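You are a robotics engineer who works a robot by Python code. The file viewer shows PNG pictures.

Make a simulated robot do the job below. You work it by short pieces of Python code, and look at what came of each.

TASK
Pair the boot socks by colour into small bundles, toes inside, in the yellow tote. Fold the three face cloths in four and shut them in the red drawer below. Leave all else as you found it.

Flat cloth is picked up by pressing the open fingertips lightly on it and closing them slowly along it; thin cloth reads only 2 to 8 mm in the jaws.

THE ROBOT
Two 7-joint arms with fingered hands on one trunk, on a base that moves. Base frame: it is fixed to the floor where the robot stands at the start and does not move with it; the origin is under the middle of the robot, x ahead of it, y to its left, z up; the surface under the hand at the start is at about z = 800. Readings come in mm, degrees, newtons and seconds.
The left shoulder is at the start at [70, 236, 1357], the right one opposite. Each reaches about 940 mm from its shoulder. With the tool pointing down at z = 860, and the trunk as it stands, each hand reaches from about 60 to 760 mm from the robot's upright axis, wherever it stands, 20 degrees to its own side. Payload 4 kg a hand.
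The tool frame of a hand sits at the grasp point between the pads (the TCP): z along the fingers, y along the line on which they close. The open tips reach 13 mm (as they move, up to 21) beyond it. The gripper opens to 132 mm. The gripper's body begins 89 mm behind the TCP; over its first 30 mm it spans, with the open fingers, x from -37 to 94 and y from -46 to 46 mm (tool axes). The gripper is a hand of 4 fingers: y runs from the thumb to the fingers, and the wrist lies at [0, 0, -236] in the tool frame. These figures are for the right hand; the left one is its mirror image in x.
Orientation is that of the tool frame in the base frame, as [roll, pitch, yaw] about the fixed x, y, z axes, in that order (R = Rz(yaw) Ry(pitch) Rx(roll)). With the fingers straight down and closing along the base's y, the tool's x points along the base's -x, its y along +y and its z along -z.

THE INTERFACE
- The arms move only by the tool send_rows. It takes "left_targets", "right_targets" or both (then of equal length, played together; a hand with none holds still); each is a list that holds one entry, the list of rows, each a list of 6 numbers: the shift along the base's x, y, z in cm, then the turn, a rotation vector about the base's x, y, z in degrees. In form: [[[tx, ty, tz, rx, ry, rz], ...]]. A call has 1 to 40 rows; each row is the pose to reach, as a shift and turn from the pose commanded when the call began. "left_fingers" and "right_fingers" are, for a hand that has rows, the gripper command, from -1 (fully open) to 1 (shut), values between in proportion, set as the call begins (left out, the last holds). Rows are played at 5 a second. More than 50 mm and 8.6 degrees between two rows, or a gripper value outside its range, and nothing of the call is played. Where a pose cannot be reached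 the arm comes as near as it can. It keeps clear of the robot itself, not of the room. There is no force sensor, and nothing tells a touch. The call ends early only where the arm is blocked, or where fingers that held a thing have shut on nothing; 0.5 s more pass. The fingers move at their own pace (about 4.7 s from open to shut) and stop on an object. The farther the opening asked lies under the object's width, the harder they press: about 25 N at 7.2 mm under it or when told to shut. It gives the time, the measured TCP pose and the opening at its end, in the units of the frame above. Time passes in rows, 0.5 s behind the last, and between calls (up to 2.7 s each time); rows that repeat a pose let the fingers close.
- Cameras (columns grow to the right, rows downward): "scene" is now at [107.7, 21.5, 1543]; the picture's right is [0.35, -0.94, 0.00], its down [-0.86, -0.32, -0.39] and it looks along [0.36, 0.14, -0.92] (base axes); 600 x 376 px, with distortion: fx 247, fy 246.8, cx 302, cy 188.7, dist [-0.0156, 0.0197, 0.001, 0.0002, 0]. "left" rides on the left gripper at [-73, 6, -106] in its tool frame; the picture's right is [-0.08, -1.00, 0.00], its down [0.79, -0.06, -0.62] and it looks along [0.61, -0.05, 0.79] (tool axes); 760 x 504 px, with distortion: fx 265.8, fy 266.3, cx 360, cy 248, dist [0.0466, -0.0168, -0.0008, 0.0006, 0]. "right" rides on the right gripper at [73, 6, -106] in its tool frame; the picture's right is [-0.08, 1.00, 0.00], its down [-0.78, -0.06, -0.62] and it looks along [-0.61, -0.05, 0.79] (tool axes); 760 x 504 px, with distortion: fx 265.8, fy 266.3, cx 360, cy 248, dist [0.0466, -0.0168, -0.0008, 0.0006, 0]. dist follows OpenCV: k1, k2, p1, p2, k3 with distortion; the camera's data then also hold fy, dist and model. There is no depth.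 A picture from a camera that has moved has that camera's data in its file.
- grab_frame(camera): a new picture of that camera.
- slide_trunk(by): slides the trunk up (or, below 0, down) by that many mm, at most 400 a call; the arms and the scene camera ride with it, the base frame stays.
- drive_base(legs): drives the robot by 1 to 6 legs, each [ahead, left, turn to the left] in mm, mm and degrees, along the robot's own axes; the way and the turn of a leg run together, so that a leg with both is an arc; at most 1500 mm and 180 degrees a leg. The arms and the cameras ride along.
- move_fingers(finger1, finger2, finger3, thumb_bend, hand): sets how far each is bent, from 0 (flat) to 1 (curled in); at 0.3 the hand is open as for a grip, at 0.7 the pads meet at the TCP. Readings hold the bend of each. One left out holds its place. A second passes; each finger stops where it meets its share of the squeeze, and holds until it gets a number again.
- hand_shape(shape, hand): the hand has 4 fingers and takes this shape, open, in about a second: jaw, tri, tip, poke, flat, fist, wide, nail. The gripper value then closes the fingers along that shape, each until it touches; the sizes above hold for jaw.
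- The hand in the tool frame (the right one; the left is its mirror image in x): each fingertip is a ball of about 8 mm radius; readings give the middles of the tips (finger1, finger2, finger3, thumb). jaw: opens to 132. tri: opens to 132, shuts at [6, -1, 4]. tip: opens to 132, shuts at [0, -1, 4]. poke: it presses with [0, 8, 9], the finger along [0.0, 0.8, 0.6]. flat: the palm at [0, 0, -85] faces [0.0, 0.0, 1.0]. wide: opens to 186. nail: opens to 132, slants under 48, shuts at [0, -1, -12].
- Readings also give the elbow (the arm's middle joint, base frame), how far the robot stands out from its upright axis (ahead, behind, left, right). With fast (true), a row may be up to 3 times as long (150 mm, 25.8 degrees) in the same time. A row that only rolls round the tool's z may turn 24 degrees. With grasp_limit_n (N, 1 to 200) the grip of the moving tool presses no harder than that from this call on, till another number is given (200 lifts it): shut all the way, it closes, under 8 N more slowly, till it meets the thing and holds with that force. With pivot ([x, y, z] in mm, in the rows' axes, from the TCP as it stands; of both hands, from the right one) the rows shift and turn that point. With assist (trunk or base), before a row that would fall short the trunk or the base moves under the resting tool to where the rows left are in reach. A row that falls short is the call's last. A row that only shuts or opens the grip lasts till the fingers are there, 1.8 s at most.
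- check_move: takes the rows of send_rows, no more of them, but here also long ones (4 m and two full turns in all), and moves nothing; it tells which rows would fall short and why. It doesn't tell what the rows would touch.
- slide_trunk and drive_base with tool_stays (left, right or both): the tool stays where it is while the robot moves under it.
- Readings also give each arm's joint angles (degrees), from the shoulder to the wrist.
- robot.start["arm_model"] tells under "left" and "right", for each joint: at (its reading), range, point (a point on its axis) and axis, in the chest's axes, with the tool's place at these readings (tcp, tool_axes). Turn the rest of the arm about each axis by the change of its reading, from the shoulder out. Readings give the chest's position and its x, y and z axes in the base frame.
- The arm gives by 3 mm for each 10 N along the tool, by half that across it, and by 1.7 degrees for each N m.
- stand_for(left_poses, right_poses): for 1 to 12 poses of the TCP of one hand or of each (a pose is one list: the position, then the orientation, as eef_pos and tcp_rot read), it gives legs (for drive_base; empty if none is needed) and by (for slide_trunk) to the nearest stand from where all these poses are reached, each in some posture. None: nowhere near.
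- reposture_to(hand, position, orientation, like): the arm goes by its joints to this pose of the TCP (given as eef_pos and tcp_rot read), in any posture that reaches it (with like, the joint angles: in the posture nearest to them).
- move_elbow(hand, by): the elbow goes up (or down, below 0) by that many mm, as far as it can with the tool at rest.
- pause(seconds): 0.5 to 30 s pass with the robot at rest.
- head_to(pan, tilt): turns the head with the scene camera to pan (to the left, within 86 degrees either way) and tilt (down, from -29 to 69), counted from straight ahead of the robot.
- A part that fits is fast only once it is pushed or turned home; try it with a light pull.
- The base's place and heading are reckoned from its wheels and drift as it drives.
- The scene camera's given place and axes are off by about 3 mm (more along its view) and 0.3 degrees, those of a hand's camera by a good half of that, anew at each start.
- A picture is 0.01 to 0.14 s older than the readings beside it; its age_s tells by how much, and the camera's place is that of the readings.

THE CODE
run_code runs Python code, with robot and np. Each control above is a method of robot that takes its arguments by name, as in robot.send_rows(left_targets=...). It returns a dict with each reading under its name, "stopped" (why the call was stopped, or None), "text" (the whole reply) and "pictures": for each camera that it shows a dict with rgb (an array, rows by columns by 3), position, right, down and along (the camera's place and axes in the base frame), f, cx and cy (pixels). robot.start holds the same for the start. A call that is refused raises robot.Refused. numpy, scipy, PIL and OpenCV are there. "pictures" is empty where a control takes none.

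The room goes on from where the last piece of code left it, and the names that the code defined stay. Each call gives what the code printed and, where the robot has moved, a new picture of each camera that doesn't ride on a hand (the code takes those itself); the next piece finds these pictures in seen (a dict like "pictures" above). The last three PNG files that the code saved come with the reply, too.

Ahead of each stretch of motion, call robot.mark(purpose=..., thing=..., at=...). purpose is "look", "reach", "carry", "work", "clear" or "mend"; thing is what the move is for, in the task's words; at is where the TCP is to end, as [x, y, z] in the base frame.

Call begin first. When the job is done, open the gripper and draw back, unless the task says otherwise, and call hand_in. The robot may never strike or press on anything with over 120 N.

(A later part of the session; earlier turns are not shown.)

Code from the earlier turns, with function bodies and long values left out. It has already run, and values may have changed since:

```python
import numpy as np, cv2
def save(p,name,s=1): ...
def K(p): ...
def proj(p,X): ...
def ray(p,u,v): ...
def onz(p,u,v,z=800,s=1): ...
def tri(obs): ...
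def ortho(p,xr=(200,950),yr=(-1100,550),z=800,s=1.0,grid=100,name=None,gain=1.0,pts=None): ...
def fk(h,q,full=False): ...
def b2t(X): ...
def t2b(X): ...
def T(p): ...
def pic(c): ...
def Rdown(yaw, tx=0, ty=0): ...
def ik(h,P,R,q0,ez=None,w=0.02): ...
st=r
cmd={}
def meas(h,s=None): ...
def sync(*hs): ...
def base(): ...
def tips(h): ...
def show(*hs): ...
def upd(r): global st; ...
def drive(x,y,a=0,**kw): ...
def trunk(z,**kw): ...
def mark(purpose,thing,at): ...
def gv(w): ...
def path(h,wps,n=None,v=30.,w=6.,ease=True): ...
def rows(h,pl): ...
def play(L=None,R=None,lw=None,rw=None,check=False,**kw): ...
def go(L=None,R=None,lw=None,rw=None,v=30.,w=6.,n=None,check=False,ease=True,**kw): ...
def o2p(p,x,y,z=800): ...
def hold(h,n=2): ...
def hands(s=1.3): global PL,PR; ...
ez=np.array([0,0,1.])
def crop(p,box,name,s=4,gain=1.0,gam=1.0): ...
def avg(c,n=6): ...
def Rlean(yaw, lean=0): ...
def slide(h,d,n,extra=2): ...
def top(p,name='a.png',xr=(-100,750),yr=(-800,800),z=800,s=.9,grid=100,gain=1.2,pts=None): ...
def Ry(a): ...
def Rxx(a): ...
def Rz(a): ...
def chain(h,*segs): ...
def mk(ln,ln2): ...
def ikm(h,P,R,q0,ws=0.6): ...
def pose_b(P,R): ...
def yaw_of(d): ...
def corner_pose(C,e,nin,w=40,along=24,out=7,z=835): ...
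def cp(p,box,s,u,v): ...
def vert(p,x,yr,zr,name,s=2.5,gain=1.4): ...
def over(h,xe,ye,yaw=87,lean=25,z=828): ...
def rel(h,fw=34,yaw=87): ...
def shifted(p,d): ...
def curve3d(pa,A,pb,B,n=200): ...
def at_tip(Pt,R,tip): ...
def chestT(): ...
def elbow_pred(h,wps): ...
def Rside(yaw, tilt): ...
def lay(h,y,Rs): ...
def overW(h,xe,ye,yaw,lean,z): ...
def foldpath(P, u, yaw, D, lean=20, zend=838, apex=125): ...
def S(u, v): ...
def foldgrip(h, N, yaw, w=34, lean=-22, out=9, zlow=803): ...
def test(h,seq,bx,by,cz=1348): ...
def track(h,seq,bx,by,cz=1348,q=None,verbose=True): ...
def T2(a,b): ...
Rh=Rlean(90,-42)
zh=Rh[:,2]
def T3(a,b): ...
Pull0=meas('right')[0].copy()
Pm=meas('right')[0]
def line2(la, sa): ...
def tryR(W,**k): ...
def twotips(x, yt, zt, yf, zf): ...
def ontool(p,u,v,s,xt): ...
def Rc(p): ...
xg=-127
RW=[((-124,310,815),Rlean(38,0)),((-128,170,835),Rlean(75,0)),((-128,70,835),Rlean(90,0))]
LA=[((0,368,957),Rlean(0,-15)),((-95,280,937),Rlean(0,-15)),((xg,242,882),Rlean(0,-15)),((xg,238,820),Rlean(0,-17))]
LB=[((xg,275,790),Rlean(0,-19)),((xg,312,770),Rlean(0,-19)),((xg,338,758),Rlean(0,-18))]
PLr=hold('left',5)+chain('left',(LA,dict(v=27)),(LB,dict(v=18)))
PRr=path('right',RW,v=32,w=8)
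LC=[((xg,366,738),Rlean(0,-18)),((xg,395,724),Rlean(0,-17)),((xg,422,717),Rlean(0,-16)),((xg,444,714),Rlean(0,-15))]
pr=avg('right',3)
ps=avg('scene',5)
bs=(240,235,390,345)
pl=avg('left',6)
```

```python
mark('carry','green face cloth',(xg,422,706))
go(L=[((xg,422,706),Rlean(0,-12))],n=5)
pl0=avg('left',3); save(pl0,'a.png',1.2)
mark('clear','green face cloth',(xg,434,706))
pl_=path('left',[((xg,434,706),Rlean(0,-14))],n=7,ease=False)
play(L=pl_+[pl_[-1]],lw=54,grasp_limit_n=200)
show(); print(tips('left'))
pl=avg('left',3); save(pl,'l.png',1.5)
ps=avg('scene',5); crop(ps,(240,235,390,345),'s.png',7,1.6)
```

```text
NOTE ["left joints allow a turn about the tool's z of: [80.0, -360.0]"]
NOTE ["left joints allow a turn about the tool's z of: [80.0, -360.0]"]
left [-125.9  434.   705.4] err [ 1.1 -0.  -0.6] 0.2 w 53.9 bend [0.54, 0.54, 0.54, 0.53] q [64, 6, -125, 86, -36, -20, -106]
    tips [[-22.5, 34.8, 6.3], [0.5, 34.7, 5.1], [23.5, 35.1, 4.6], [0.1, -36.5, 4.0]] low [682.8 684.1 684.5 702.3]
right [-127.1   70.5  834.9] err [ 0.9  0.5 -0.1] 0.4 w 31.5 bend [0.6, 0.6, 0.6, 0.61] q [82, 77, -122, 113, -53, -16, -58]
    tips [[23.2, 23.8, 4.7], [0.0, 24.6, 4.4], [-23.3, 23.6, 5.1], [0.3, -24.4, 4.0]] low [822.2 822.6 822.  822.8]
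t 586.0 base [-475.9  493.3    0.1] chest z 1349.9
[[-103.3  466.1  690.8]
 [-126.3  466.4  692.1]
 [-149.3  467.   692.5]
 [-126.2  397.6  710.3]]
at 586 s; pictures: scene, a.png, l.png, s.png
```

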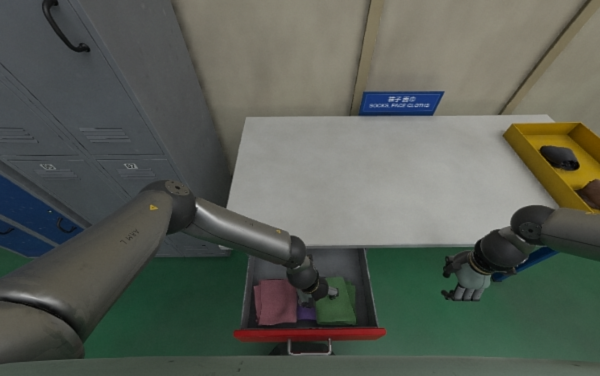

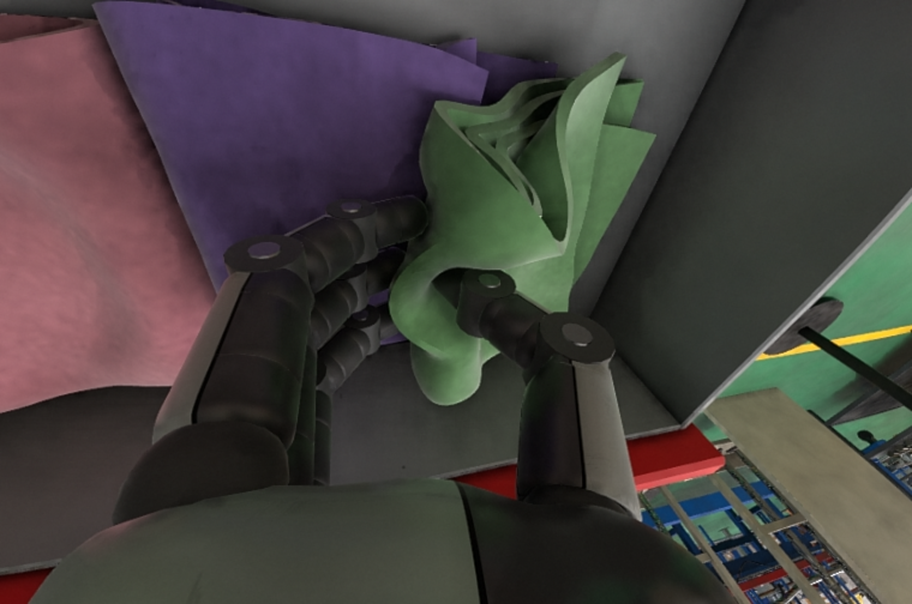

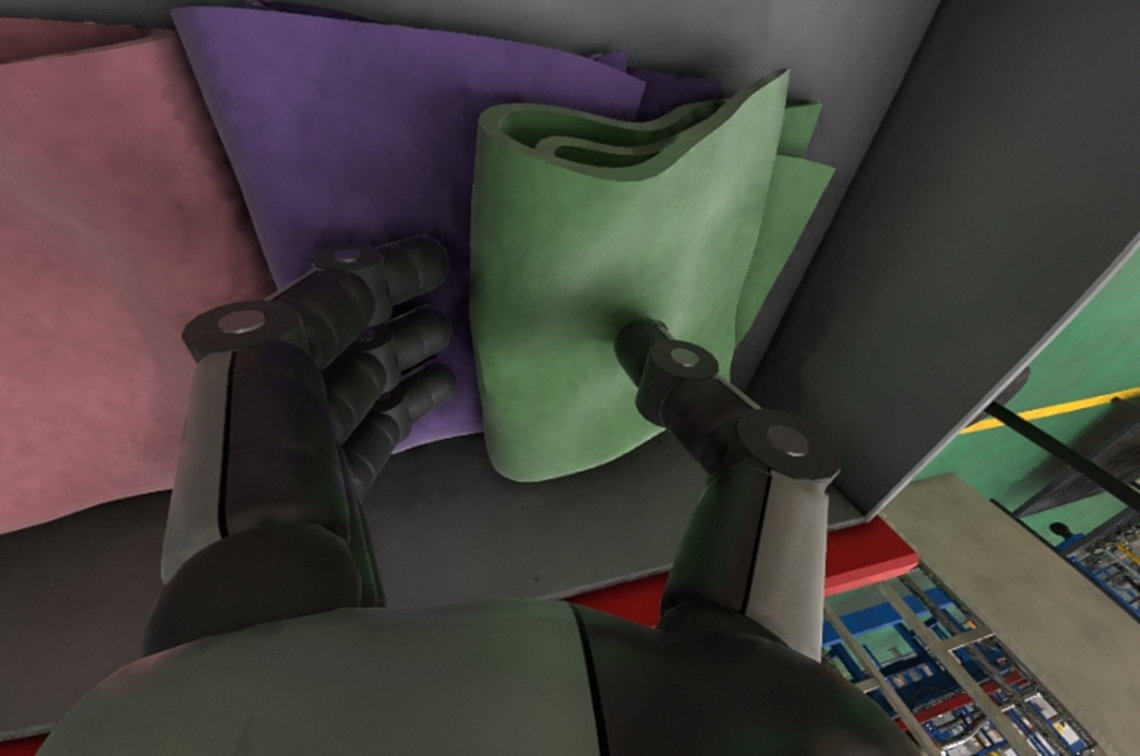

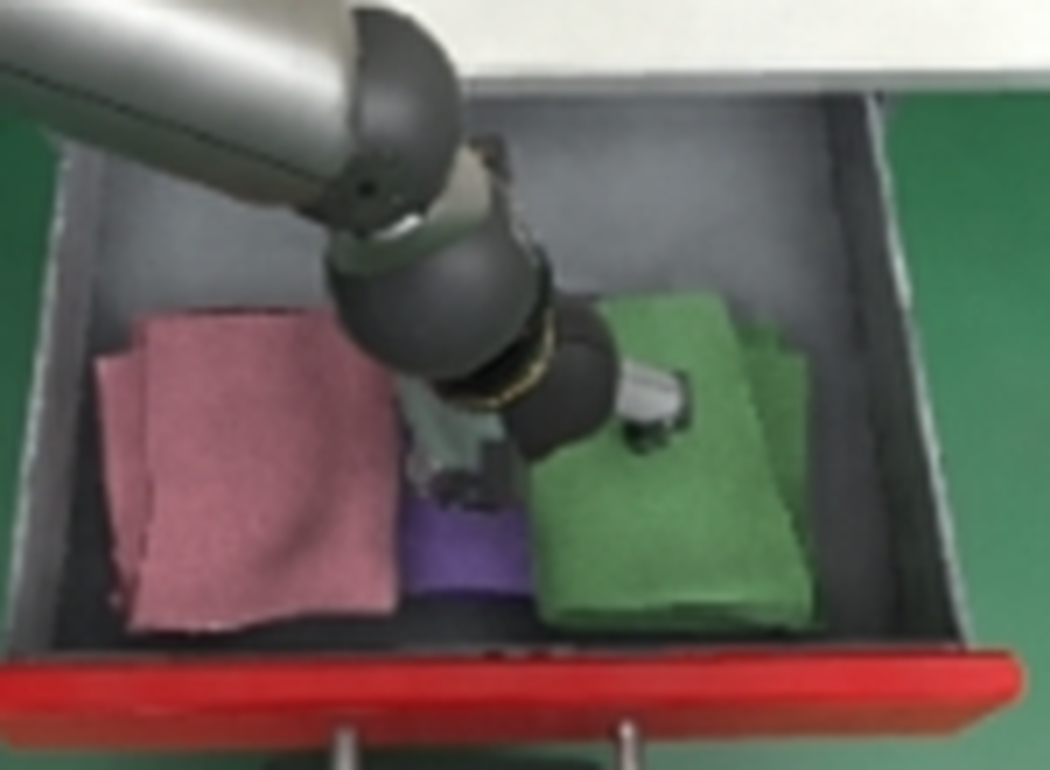

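```python
def lpose(x,yf,zf,w,zt):
    a=np.array([0,w/2+8,5.3]); b=np.array([0,-w/2-9.3,4.0])
    l=min(np.arange(-30,10,.1),key=lambda l:abs((Rlean(0,l)@(b-a))[2]-(zt-zf))); R_=Rlean(0,l)
    P_=np.array([x,yf,zf])-R_@a; print('lean',round(l,1),'thumb',(P_+R_@b).round(1)); return P_,R_
q0=lpose(-111,472,682.0,54,700.5); q1=lpose(-111,472,682.0,80,693.5)
mark('work','green face cloth',q1[0])
go(L=[q0],n=3)
pl0=avg('left',3); save(pl0,'a.png',1.3); print(tips('left'),meas('left')[0]-q0[0])
pl_=path('left',[q1],n=5,ease=False)
play(L=pl_+[pl_[-1]],lw=80)
print(tips('left'),meas('left')[0]-q1[0],st['left_width'])
pl=avg('left',3); save(pl,'l.png',1.3)
ps=avg('scene',5); crop(ps,(240,235,390,345),'s.png',7,1.6)
```

```text
lean -14.0 thumb [-111.   403.1  700.5]
lean -6.0 thumb [-111.   375.4  693.5]
NOTE ["left joints allow a turn about the tool's z of: [80.0, -360.0]"]
[[ -87.8  471.2  681.3]
 [-110.8  471.5  682.6]
 [-133.5  469.8  683.4]
 [-110.6  402.7  700.8]] [ 0.6 -0.3  0.3]
NOTE ["left joints allow a turn about the tool's z of: [80.0, -360.0]"]
[[ -87.1  474.   682.8]
 [-110.3  472.9  682.4]
 [-133.3  473.4  682.4]
 [-110.5  374.9  694. ]] [ 0.6 -0.1  0.1] 84.7
at 589 s; pictures: scene, a.png, l.png, s.png
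```

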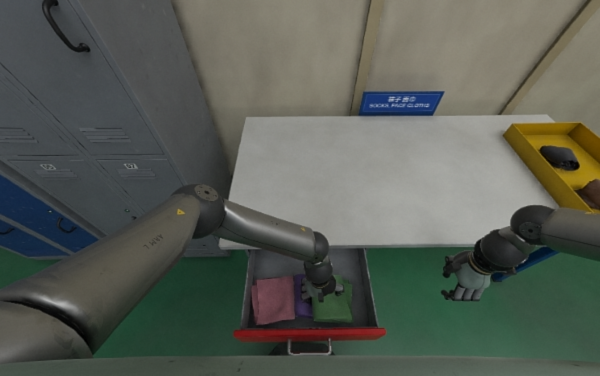

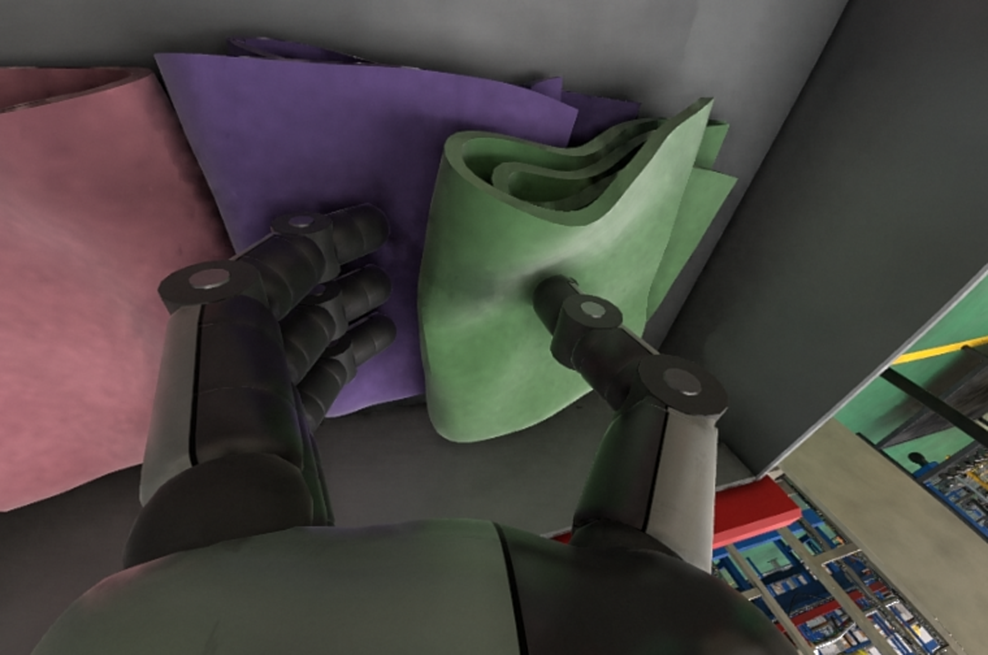

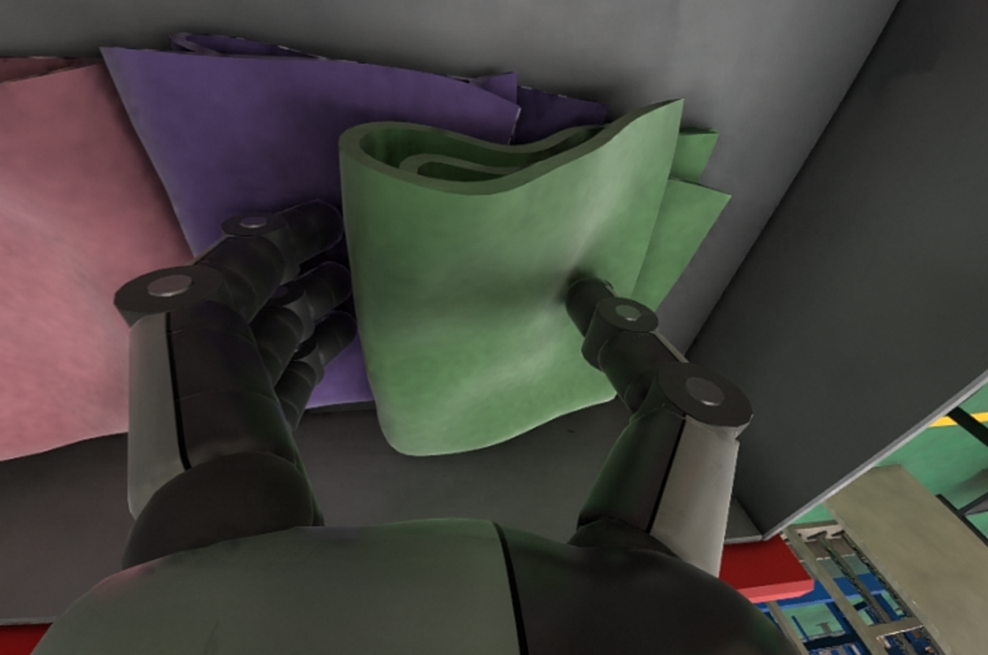

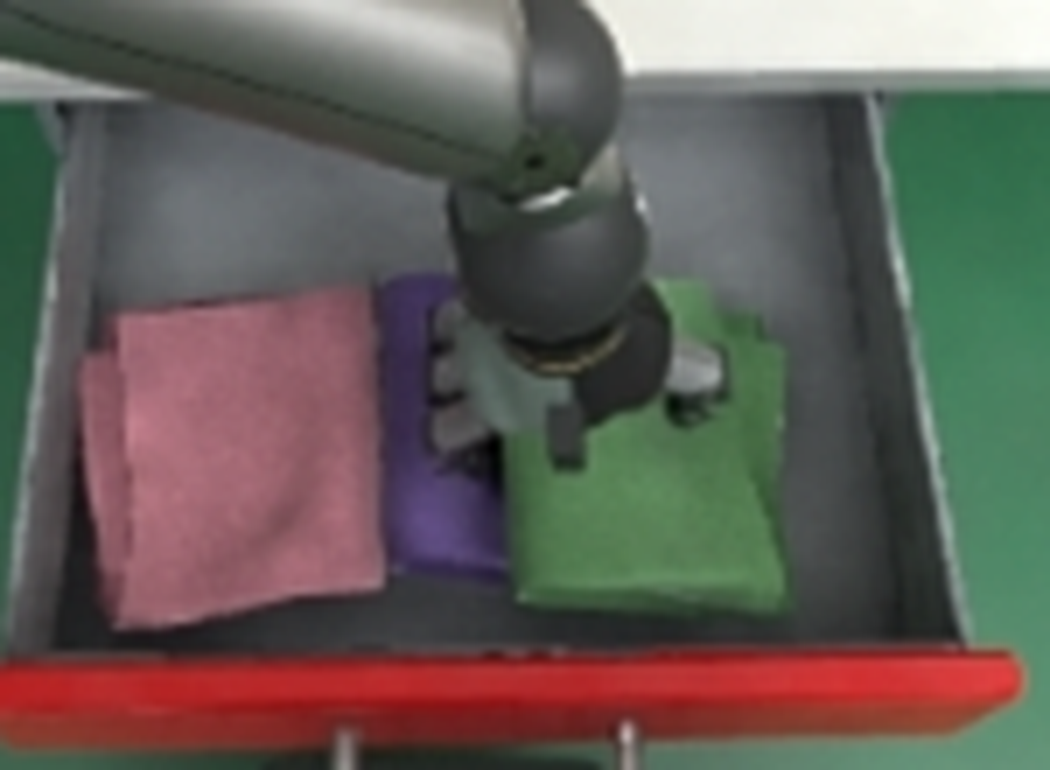

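```python
fa=np.array(st['left_fingertips'][1]); F=np.array([-111,473,682.0]); print(fa)
R1_=Rlean(0,-21); R2_=Rlean(0,-9.3)
mark('work','green face cloth',F-R2_@fa)
go(L=[(F+ez*0.5-R1_@fa,R1_)],n=3)
upd(robot.move_fingers(thumb_bend=0.75,hand='left'))
go(L=[(F-R2_@fa,R2_)],n=3)
print(tips('left'),meas('left')[0]-cmd['left'][0])
pl0=avg('left',3); save(pl0,'a.png',1.3)
upd(robot.move_fingers(thumb_bend=0.6,hand='left'))
print(tips('left'),meas('left')[0]-cmd['left'][0])
pl=avg('left',3); save(pl,'l.png',1.3)
ps=avg('scene',5); crop(ps,(240,235,390,345),'s.png',7,1.6)
```

```text
[-0.1 48.9  5.1]
NOTE ["left joints allow a turn about the tool's z of: [70.0, -360.0]"]
NOTE ["left joints allow a turn about the tool's z of: [80.0, -360.0]"]
[[ -88.1  471.9  682. ]
 [-111.2  472.5  682.9]
 [-134.1  472.4  682.6]
 [-110.5  425.2  696.1]] [0.6 0.3 0.1]
[[ -88.   472.5  682.2]
 [-110.1  471.6  682.7]
 [-134.   471.7  681.7]
 [-110.4  404.4  695.7]] [ 0.5  0.8 -0.2]
at 594 s; pictures: scene, a.png, l.png, s.png
```

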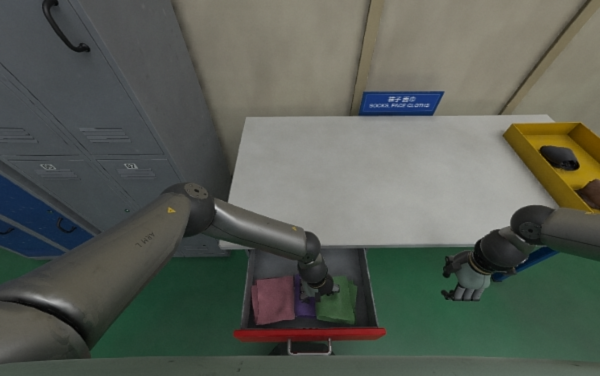

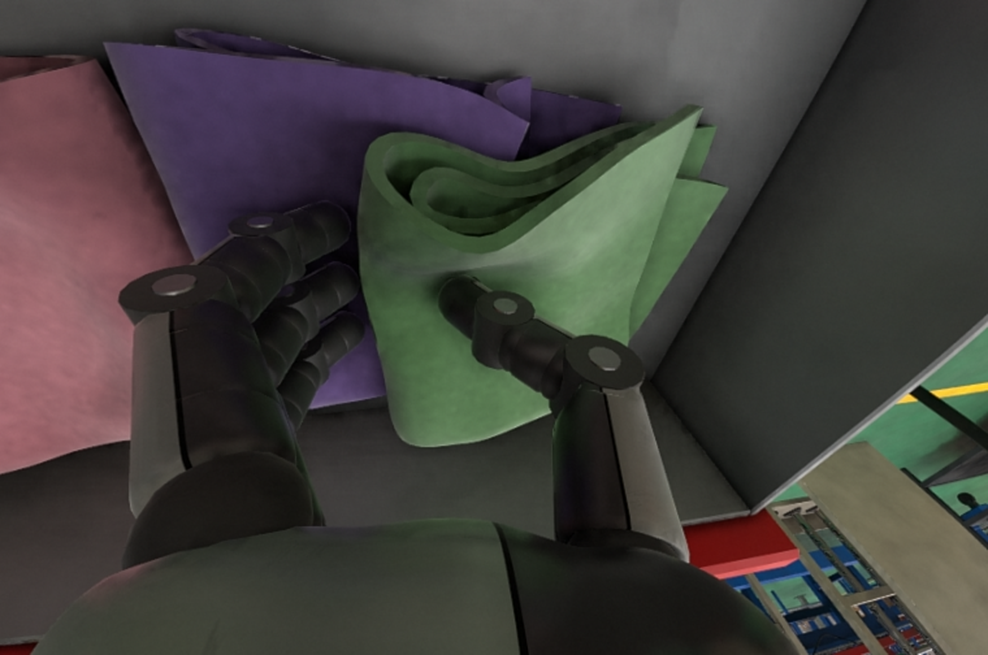

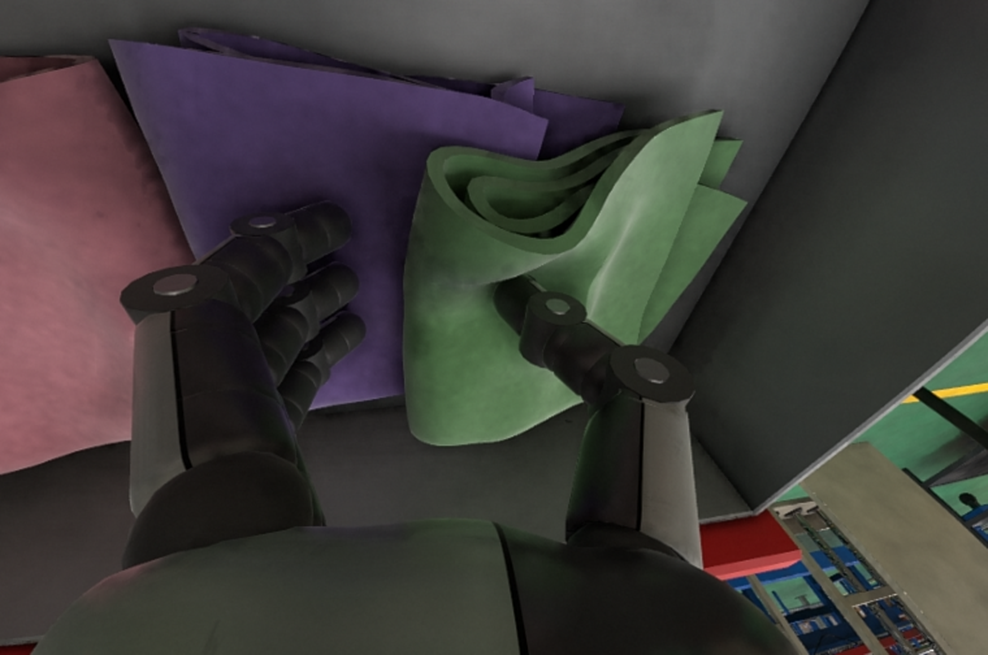

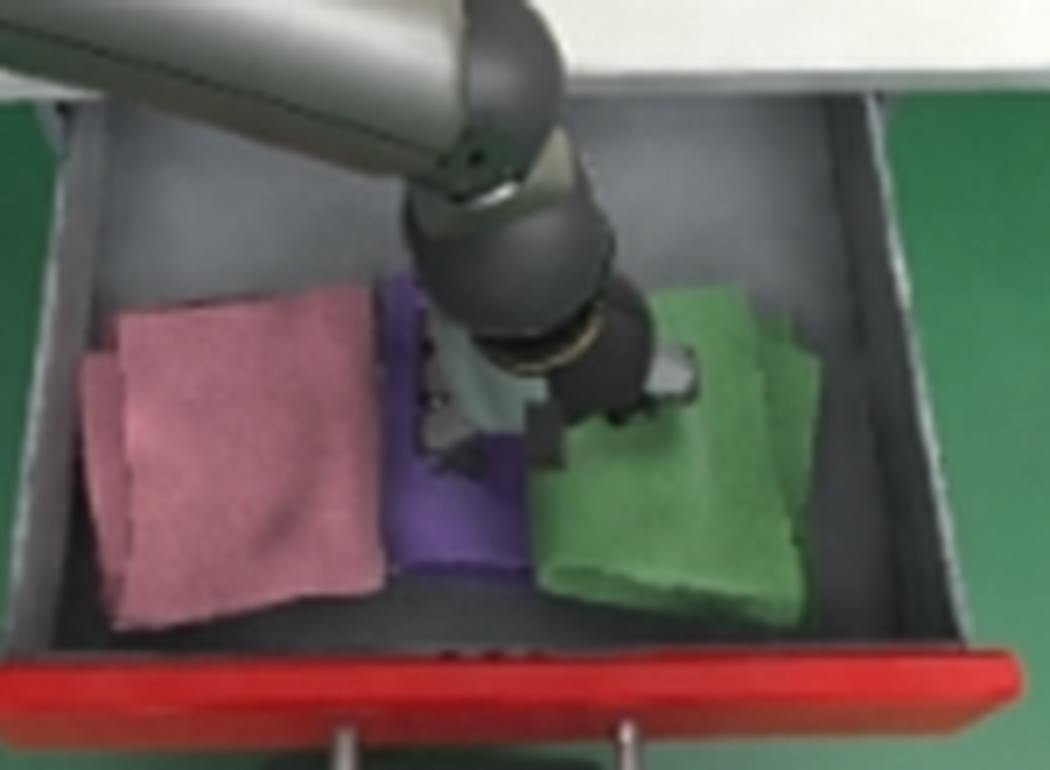

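```python
upd(robot.move_fingers(thumb_bend=0.75,hand='left'))
P_,R_=cmd['left']
W1=[(P_+np.array([-2,-13,0]),R_)]
W2=[(P_+np.array([-3,-11,35]),R_),((-125,440,790),Rlean(0,-6))]
mark('clear','green face cloth',W2[-1][0])
pl_=chain('left',(W1,dict(n=3)),(W2,dict(v=24)))
if play(L=pl_,check=True): play(L=pl_)
show()
pl=avg('left',4); save(pl,'l.png',1.5)
ps=avg('scene',5); crop(ps,(240,235,390,345),'s.png',7,1.6)
top(pl,'a.png',(-240,0),(260,680),z=675,s=2.6,grid=50,gain=1.8)
```

```text
every row is in reach
NOTE ["left joints allow a turn about the tool's z of: [100.0, -280.0]"]
left [-124.3  440.1  788.7] err [ 0.7  0.1 -1.3] 0.2 w 40.2 bend [0.45, 0.46, 0.45, 0.74] q [73, 4, -119, 96, -56, -21, -90]
    tips [[-23.2, 49.5, 4.5], [-0.5, 48.0, 4.6], [22.6, 49.8, 5.4], [-0.1, -1.5, -1.5]] low [771.  771.  770.  782.4]
right [-127.    70.4  834.9] err [ 1.   0.4 -0.1] 0.4 w 31.5 bend [0.6, 0.6, 0.6, 0.61] q [82, 77, -122, 113, -53, -16, -58]
    tips [[23.2, 23.8, 4.7], [0.0, 24.6, 4.4], [-23.3, 23.6, 5.1], [0.3, -24.4, 4.0]] low [822.2 822.6 822.  822.8]
t 597.3 base [-475.9  493.3    0.1] chest z 1349.9
at 597 s; pictures: scene, l.png, s.png, a.png
```

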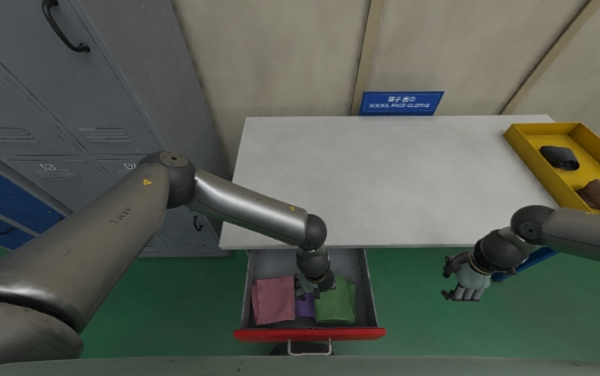

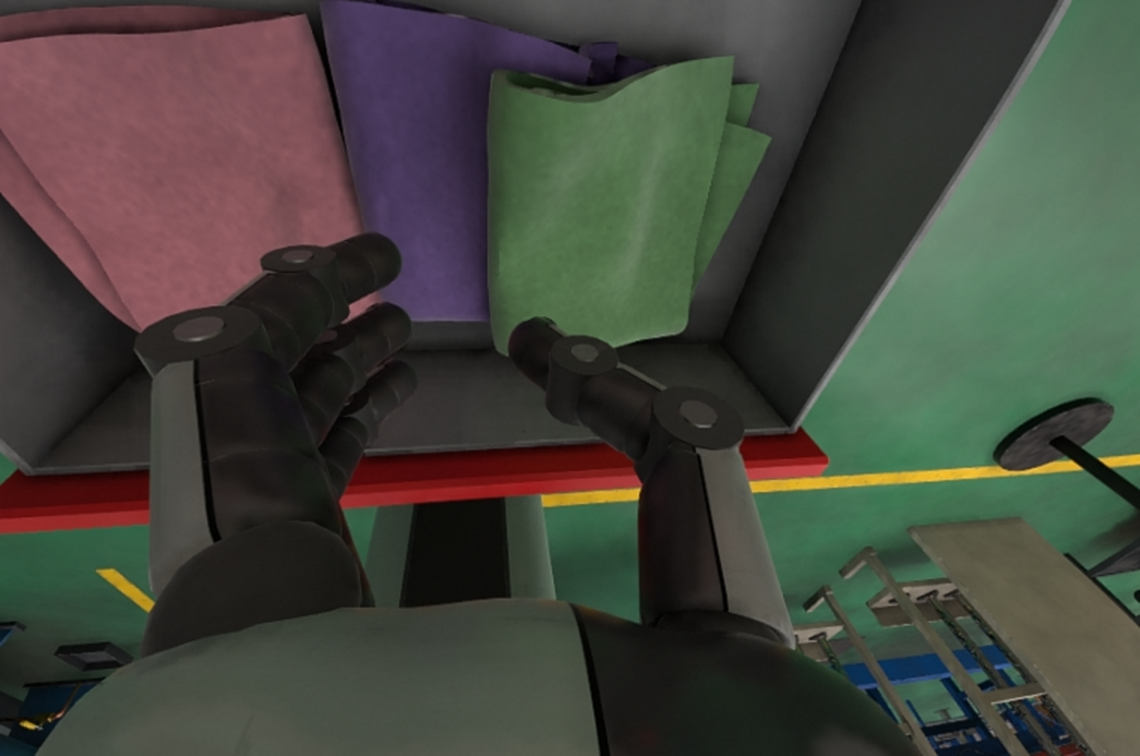

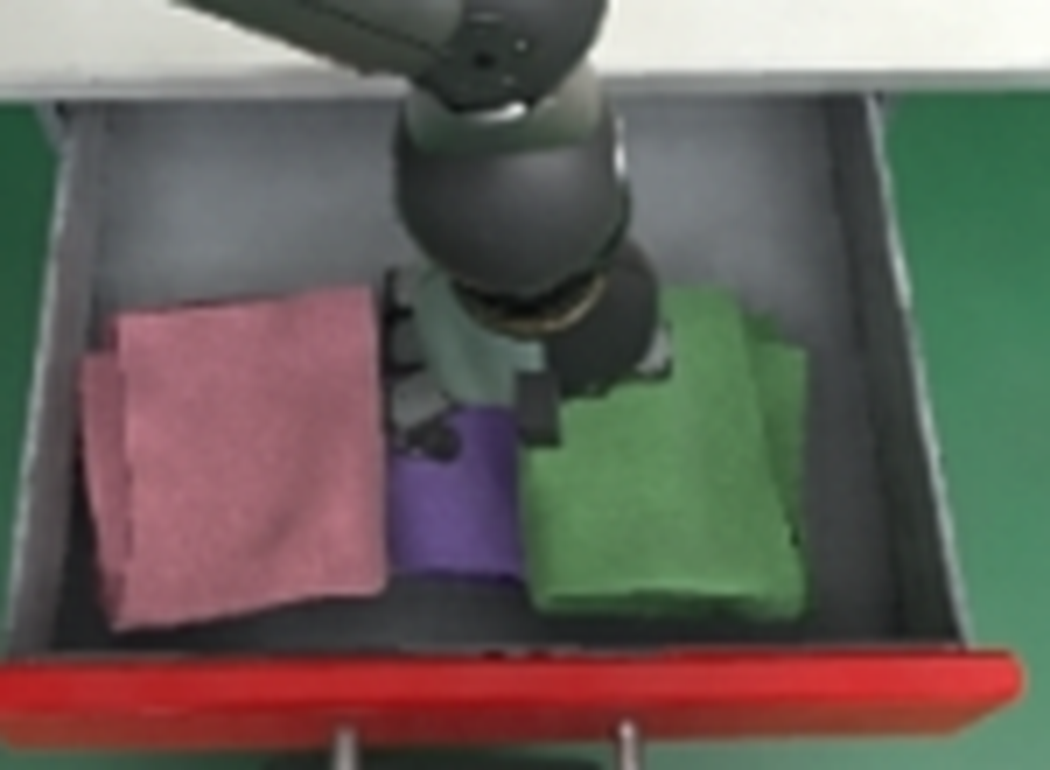

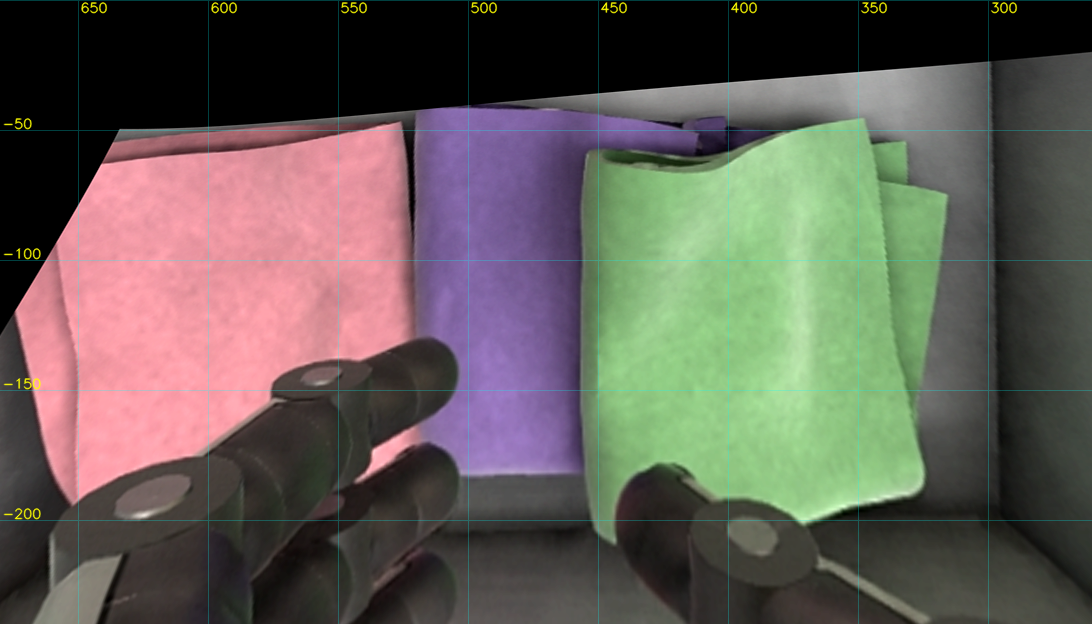

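```python
pl=avg('left',8); crop(pl,(290,0,530,130),'c.png',5,2.2)
pr=avg('right',8); crop(pr,(280,290,480,420),'r.png',5,1.8)
bs=(240,235,390,345)
print('green nose near',tri([cp(ps,bs,7,530,590),(pl,497,348,1.5)]))
print('green nose far',onz(pl,493,72,700,1.5))
```

```text
green nose near (array([-192. ,  449.1,  690.8]), [1.8, 1.8])
green nose far [-57.8 454.  700. ]
at 597 s; pictures: c.png, r.png
```

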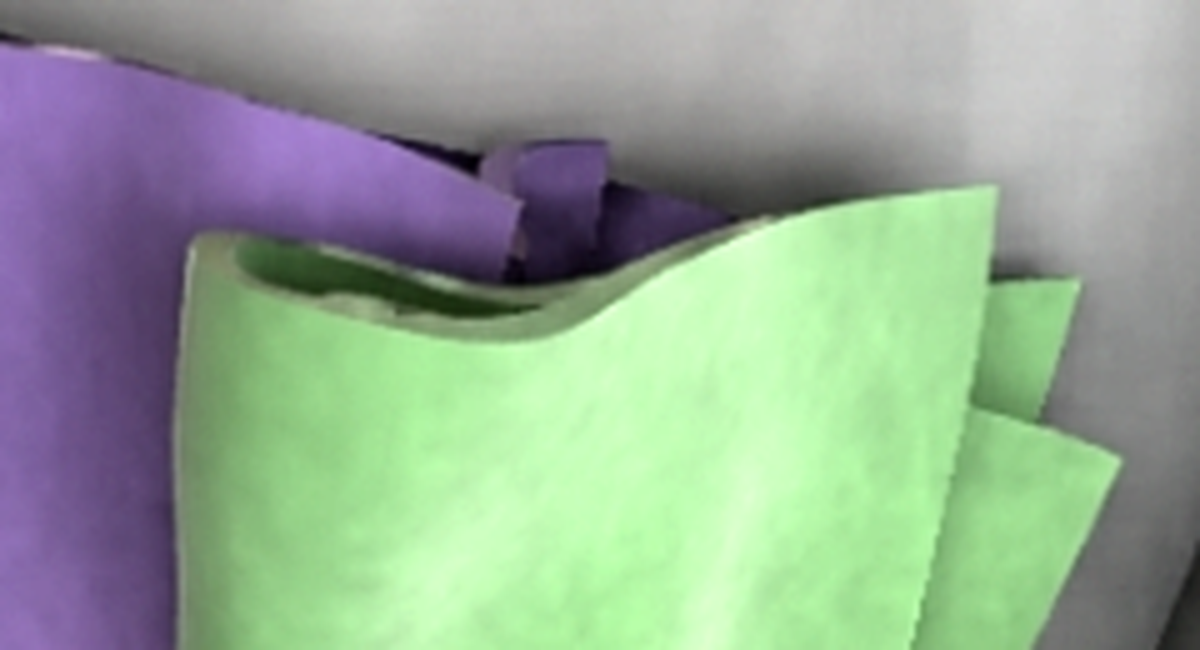

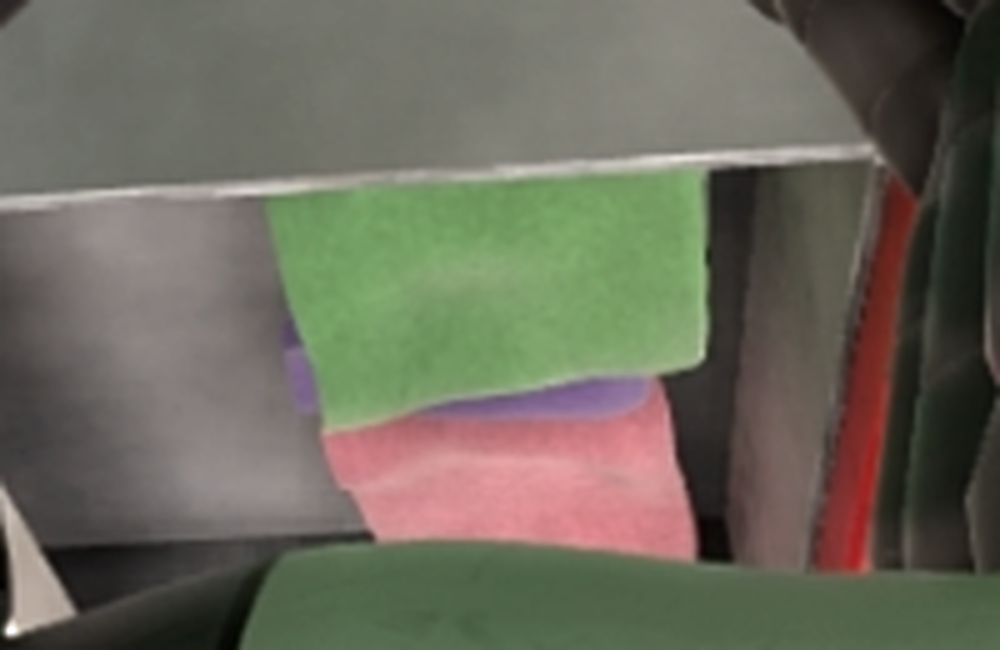

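```python
d_=ray(pr,280+325/5,290+430/5); t_=(452-pr['position'][1])/d_[1]; print('green top z',pr['position']+t_*d_)
print(Pm,Pull0,zh)
LW=[((-127,520,860),Rlean(0,-3)),((-130,700,900),Rlean(0,0))]
RW=[((-132,260,842),Rlean(94,-14)),((-145,415,840),Rlean(98,-30)),((-255,460,820),Rlean(90,-38)),((-305,466,768),Rlean(90,-40)),(Pm-zh*42,Rh)]
track('right',[(str(i),p,r) for i,(p,r) in enumerate(RW+[(Pm,Rh),(Pull0,Rh)])],-475.9,493.3,1350)
PLr=path('left',LW,v=32); PRr=hold('right',1)+path('right',RW,v=32)
for i in range(0,len(PRr),2): print(i,PLr[min(i,len(PLr)-1)][0].round(),PRr[i][0].round())
ok=play(L=PLr,R=PRr,check=True)
```

```text
green top z [-69.6 452.  715.2]
[-280.7  467.9  689.1] [-41.  470.3 690.1] [ 0.7 -0.  -0.7]
   0 [  74.   56. -120.  129.  -50.  -46.  -33.] 0.0 [-199.  -14. 1274.]
   1 [ 34.  32. -85. 125. -79. -83. -21.] 0.1 [-228.   98. 1095.]
   2 [  22.   21. -100.  119.  -64. -112.  -18.] 0.0 [-286.  159. 1037.]
   3 [  26.   13. -118.  107.  -57. -112.   -6.] 0.0 [-267.  208. 1034.]
   4 [  30.    5. -130.   96.  -51. -106.    1.] 0.0 [-250.  253. 1038.]
   5 [  34.    0. -135.   89.  -51.  -98.    6.] 0.0 [-230.  278. 1049.]
   6 [  61.   -4. -144.   81.  -35.  -64.   -2.] 0.0 [-116.  301. 1159.]
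0 [-125.  451.  804.] [-128.   70.  835.]
2 [-126.  484.  837.] [-128.  106.  837.]
4 [-127.  529.  863.] [-129.  150.  839.]
6 [-128.  580.  882.] [-130.  201.  841.]
8 [-129.  634.  894.] [-132.  258.  842.]
10 [-130.  681.  900.] [-135.  323.  842.]
12 [-130.  700.  900.] [-140.  388.  841.]
14 [-130.  700.  900.] [-155.  427.  839.]
16 [-130.  700.  900.] [-216.  451.  830.]
18 [-130.  700.  900.] [-268.  462.  813.]
20 [-130.  700.  900.] [-303.  466.  776.]
22 [-130.  700.  900.] [-308.  467.  738.]
every row is in reach
at 597 s; pictures: scene
```

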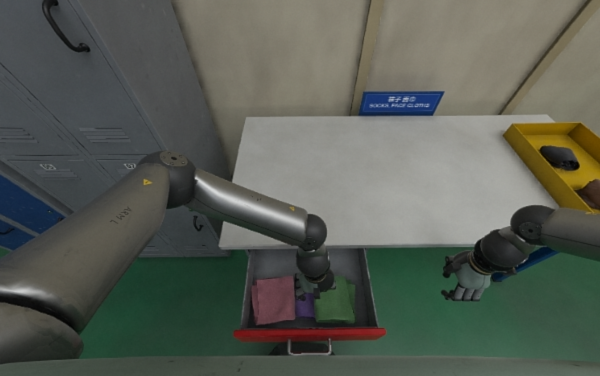

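```python
mark('reach','red drawer',RW[-1][0])
play(L=PLr,R=PRr,lw=80,rw=32)
show()
pr=avg('right',3); save(pr,'r.png',1.5)
print('handle bar expected at',proj(pr,np.array([[-291,470,697.],[-291,430,697.],[-291,510,697.]]))*1.5)
ps=avg('scene',5); crop(ps,(220,235,400,376),'s.png',6,1.6)
```

```text
NOTE ["left joints allow a turn about the tool's z of: [70.0, -270.0]", "right joints allow a turn about the tool's z of: [200.0, -190.0]"]
left [-129.5  699.9  899.5] err [ 0.5 -0.1 -0.5] 0.3 w 79.4 bend [0.46, 0.46, 0.46, 0.47] q [91, 45, -123, 130, -64, -19, -100]
    tips [[-23.6, 47.4, 5.3], [-0.5, 48.0, 4.6], [23.5, 47.7, 4.8], [0.1, -49.1, 4.1]] low [886.  886.8 886.7 887.5]
right [-306.9  468.1  719.9] err [ 1.9  0.2 -0.4] 0.2 w 31.5 bend [0.6, 0.6, 0.6, 0.61] q [26, 5, -126, 93, -61, -108, 7]
    tips [[23.2, 23.8, 4.7], [0.0, 24.6, 4.4], [-23.3, 23.6, 5.1], [0.3, -24.4, 4.0]] low [692.5 692.1 692.3 725.3]
t 604.9 base [-475.9  493.3    0.1] chest z 1351.1
handle bar expected at [[550.8 311.5]
 [543.3 200.5]
 [556.3 390.8]]
at 605 s; pictures: scene, r.png, s.png
```

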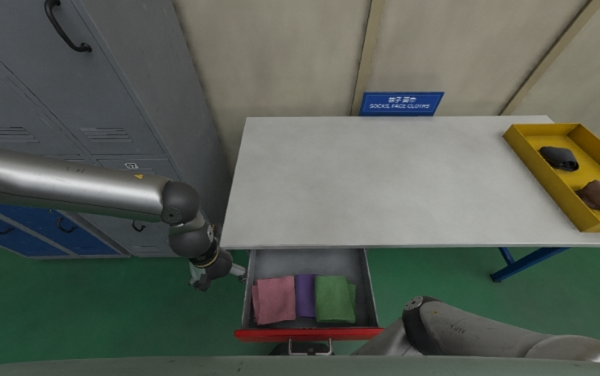

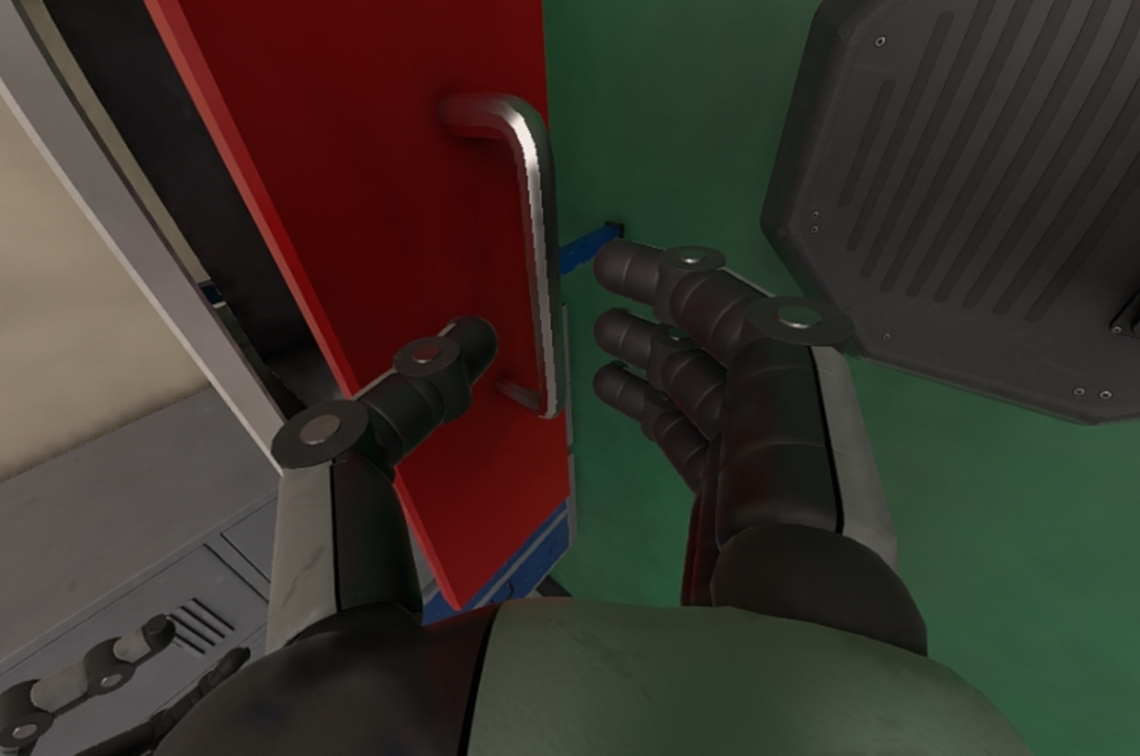

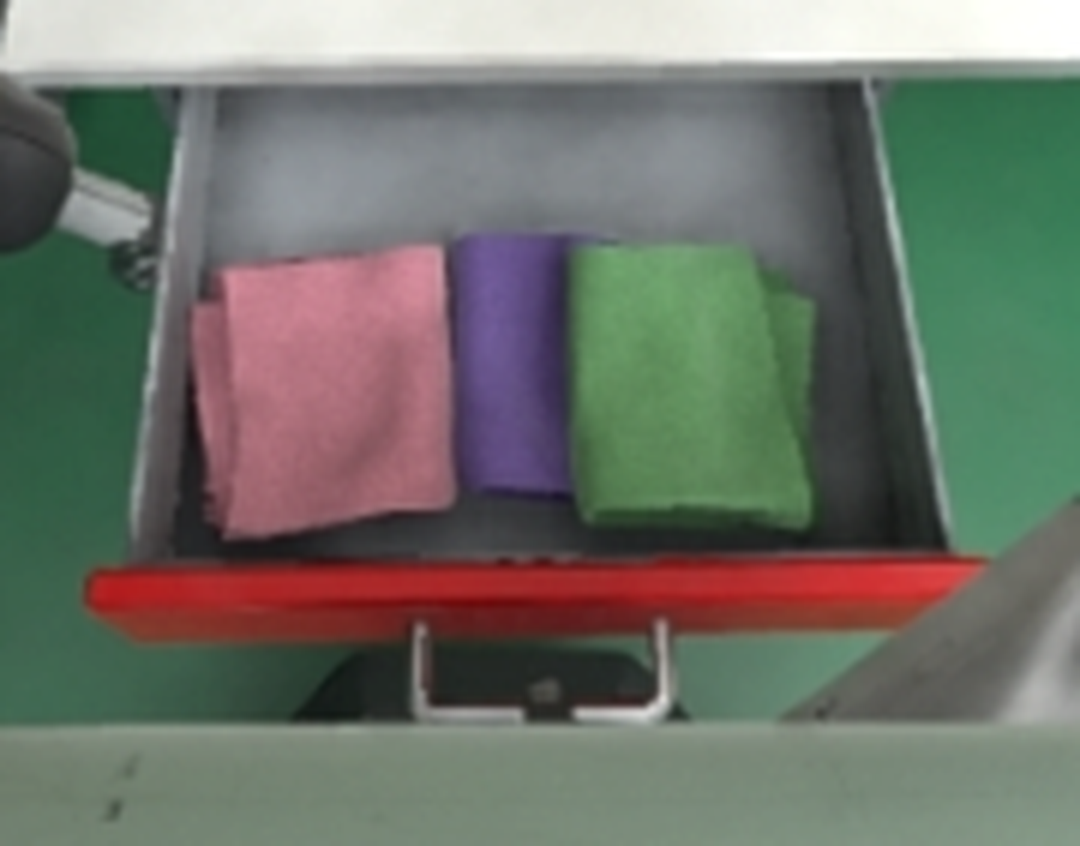

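```python
mark('reach','red drawer',Pm)
go(R=[(Pm+np.array([-2,0,0]),Rh)],n=4)
play(R=hold('right',4),rw=0,grasp_limit_n=200)
show()
tgt=np.array([-75,470,690.3])
mark('work','red drawer',tgt)
pl_=path('right',[(tgt,Rh)],n=18)
if play(R=pl_,check=True): play(R=pl_)
show()
pr=avg('right',3); save(pr,'r.png',1.5)
ps=avg('scene',5); crop(ps,(200,200,420,340),'s.png',5,1.6)
```

```text
NOTE ["right joints allow a turn about the tool's z of: [200.0, -200.0]"]
NOTE ["right joints allow a turn about the tool's z of: [200.0, -200.0]"]
left [-129.   700.   899.5] err [ 1.  -0.  -0.5] 0.3 w 79.4 bend [0.46, 0.46, 0.46, 0.47] q [91, 45, -123, 130, -64, -19, -100]
    tips [[-23.6, 47.4, 5.3], [-0.5, 48.0, 4.6], [23.5, 47.7, 4.8], [0.1, -49.1, 4.1]] low [886.  886.7 886.6 887.6]
right [-278.   468.1  688.2] err [ 4.7  0.3 -0.9] 0.3 w 0.0 bend [0.74, 0.71, 0.74, 0.73] q [32, 0, -133, 86, -61, -99, 13]
    tips [[22.5, -0.6, 2.2], [-0.4, 7.3, 4.0], [-23.1, 0.7, 2.2], [-0.3, -5.2, 0.6]] low [679.1 672.3 678.  683.2]
t 608.5 base [-475.8  493.3    0.1] chest z 1351.1
every row is in reach
NOTE ["right joints allow a turn about the tool's z of: [350.0, -180.0]"]
left [-129.   700.   899.1] err [ 1.  -0.  -0.9] 0.3 w 79.4 bend [0.46, 0.46, 0.46, 0.47] q [92, 45, -124, 130, -63, -19, -100]
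    tips [[-23.6, 47.4, 5.3], [-0.5, 48.0, 4.6], [23.5, 47.7, 4.8], [0.1, -49.1, 4.1]] low [885.6 886.3 886.2 887.2]
right [-81.7 470.7 686.2] err [-6.7  0.7 -4.1] 0.5 w 0.0 bend [0.73, 0.67, 0.73, 0.74] q [57, -4, -143, 84, -38, -70, 1]
    tips [[23.3, 0.0, 3.3], [-0.6, 12.1, 5.9], [-22.8, -0.2, 2.7], [0.0, 0.8, -1.3]] low [675.8 665.7 676.3 678.6]
t 612.6 base [-476.   493.4    0.1] chest z 1351.5
at 613 s; pictures: scene, r.png, s.png
```

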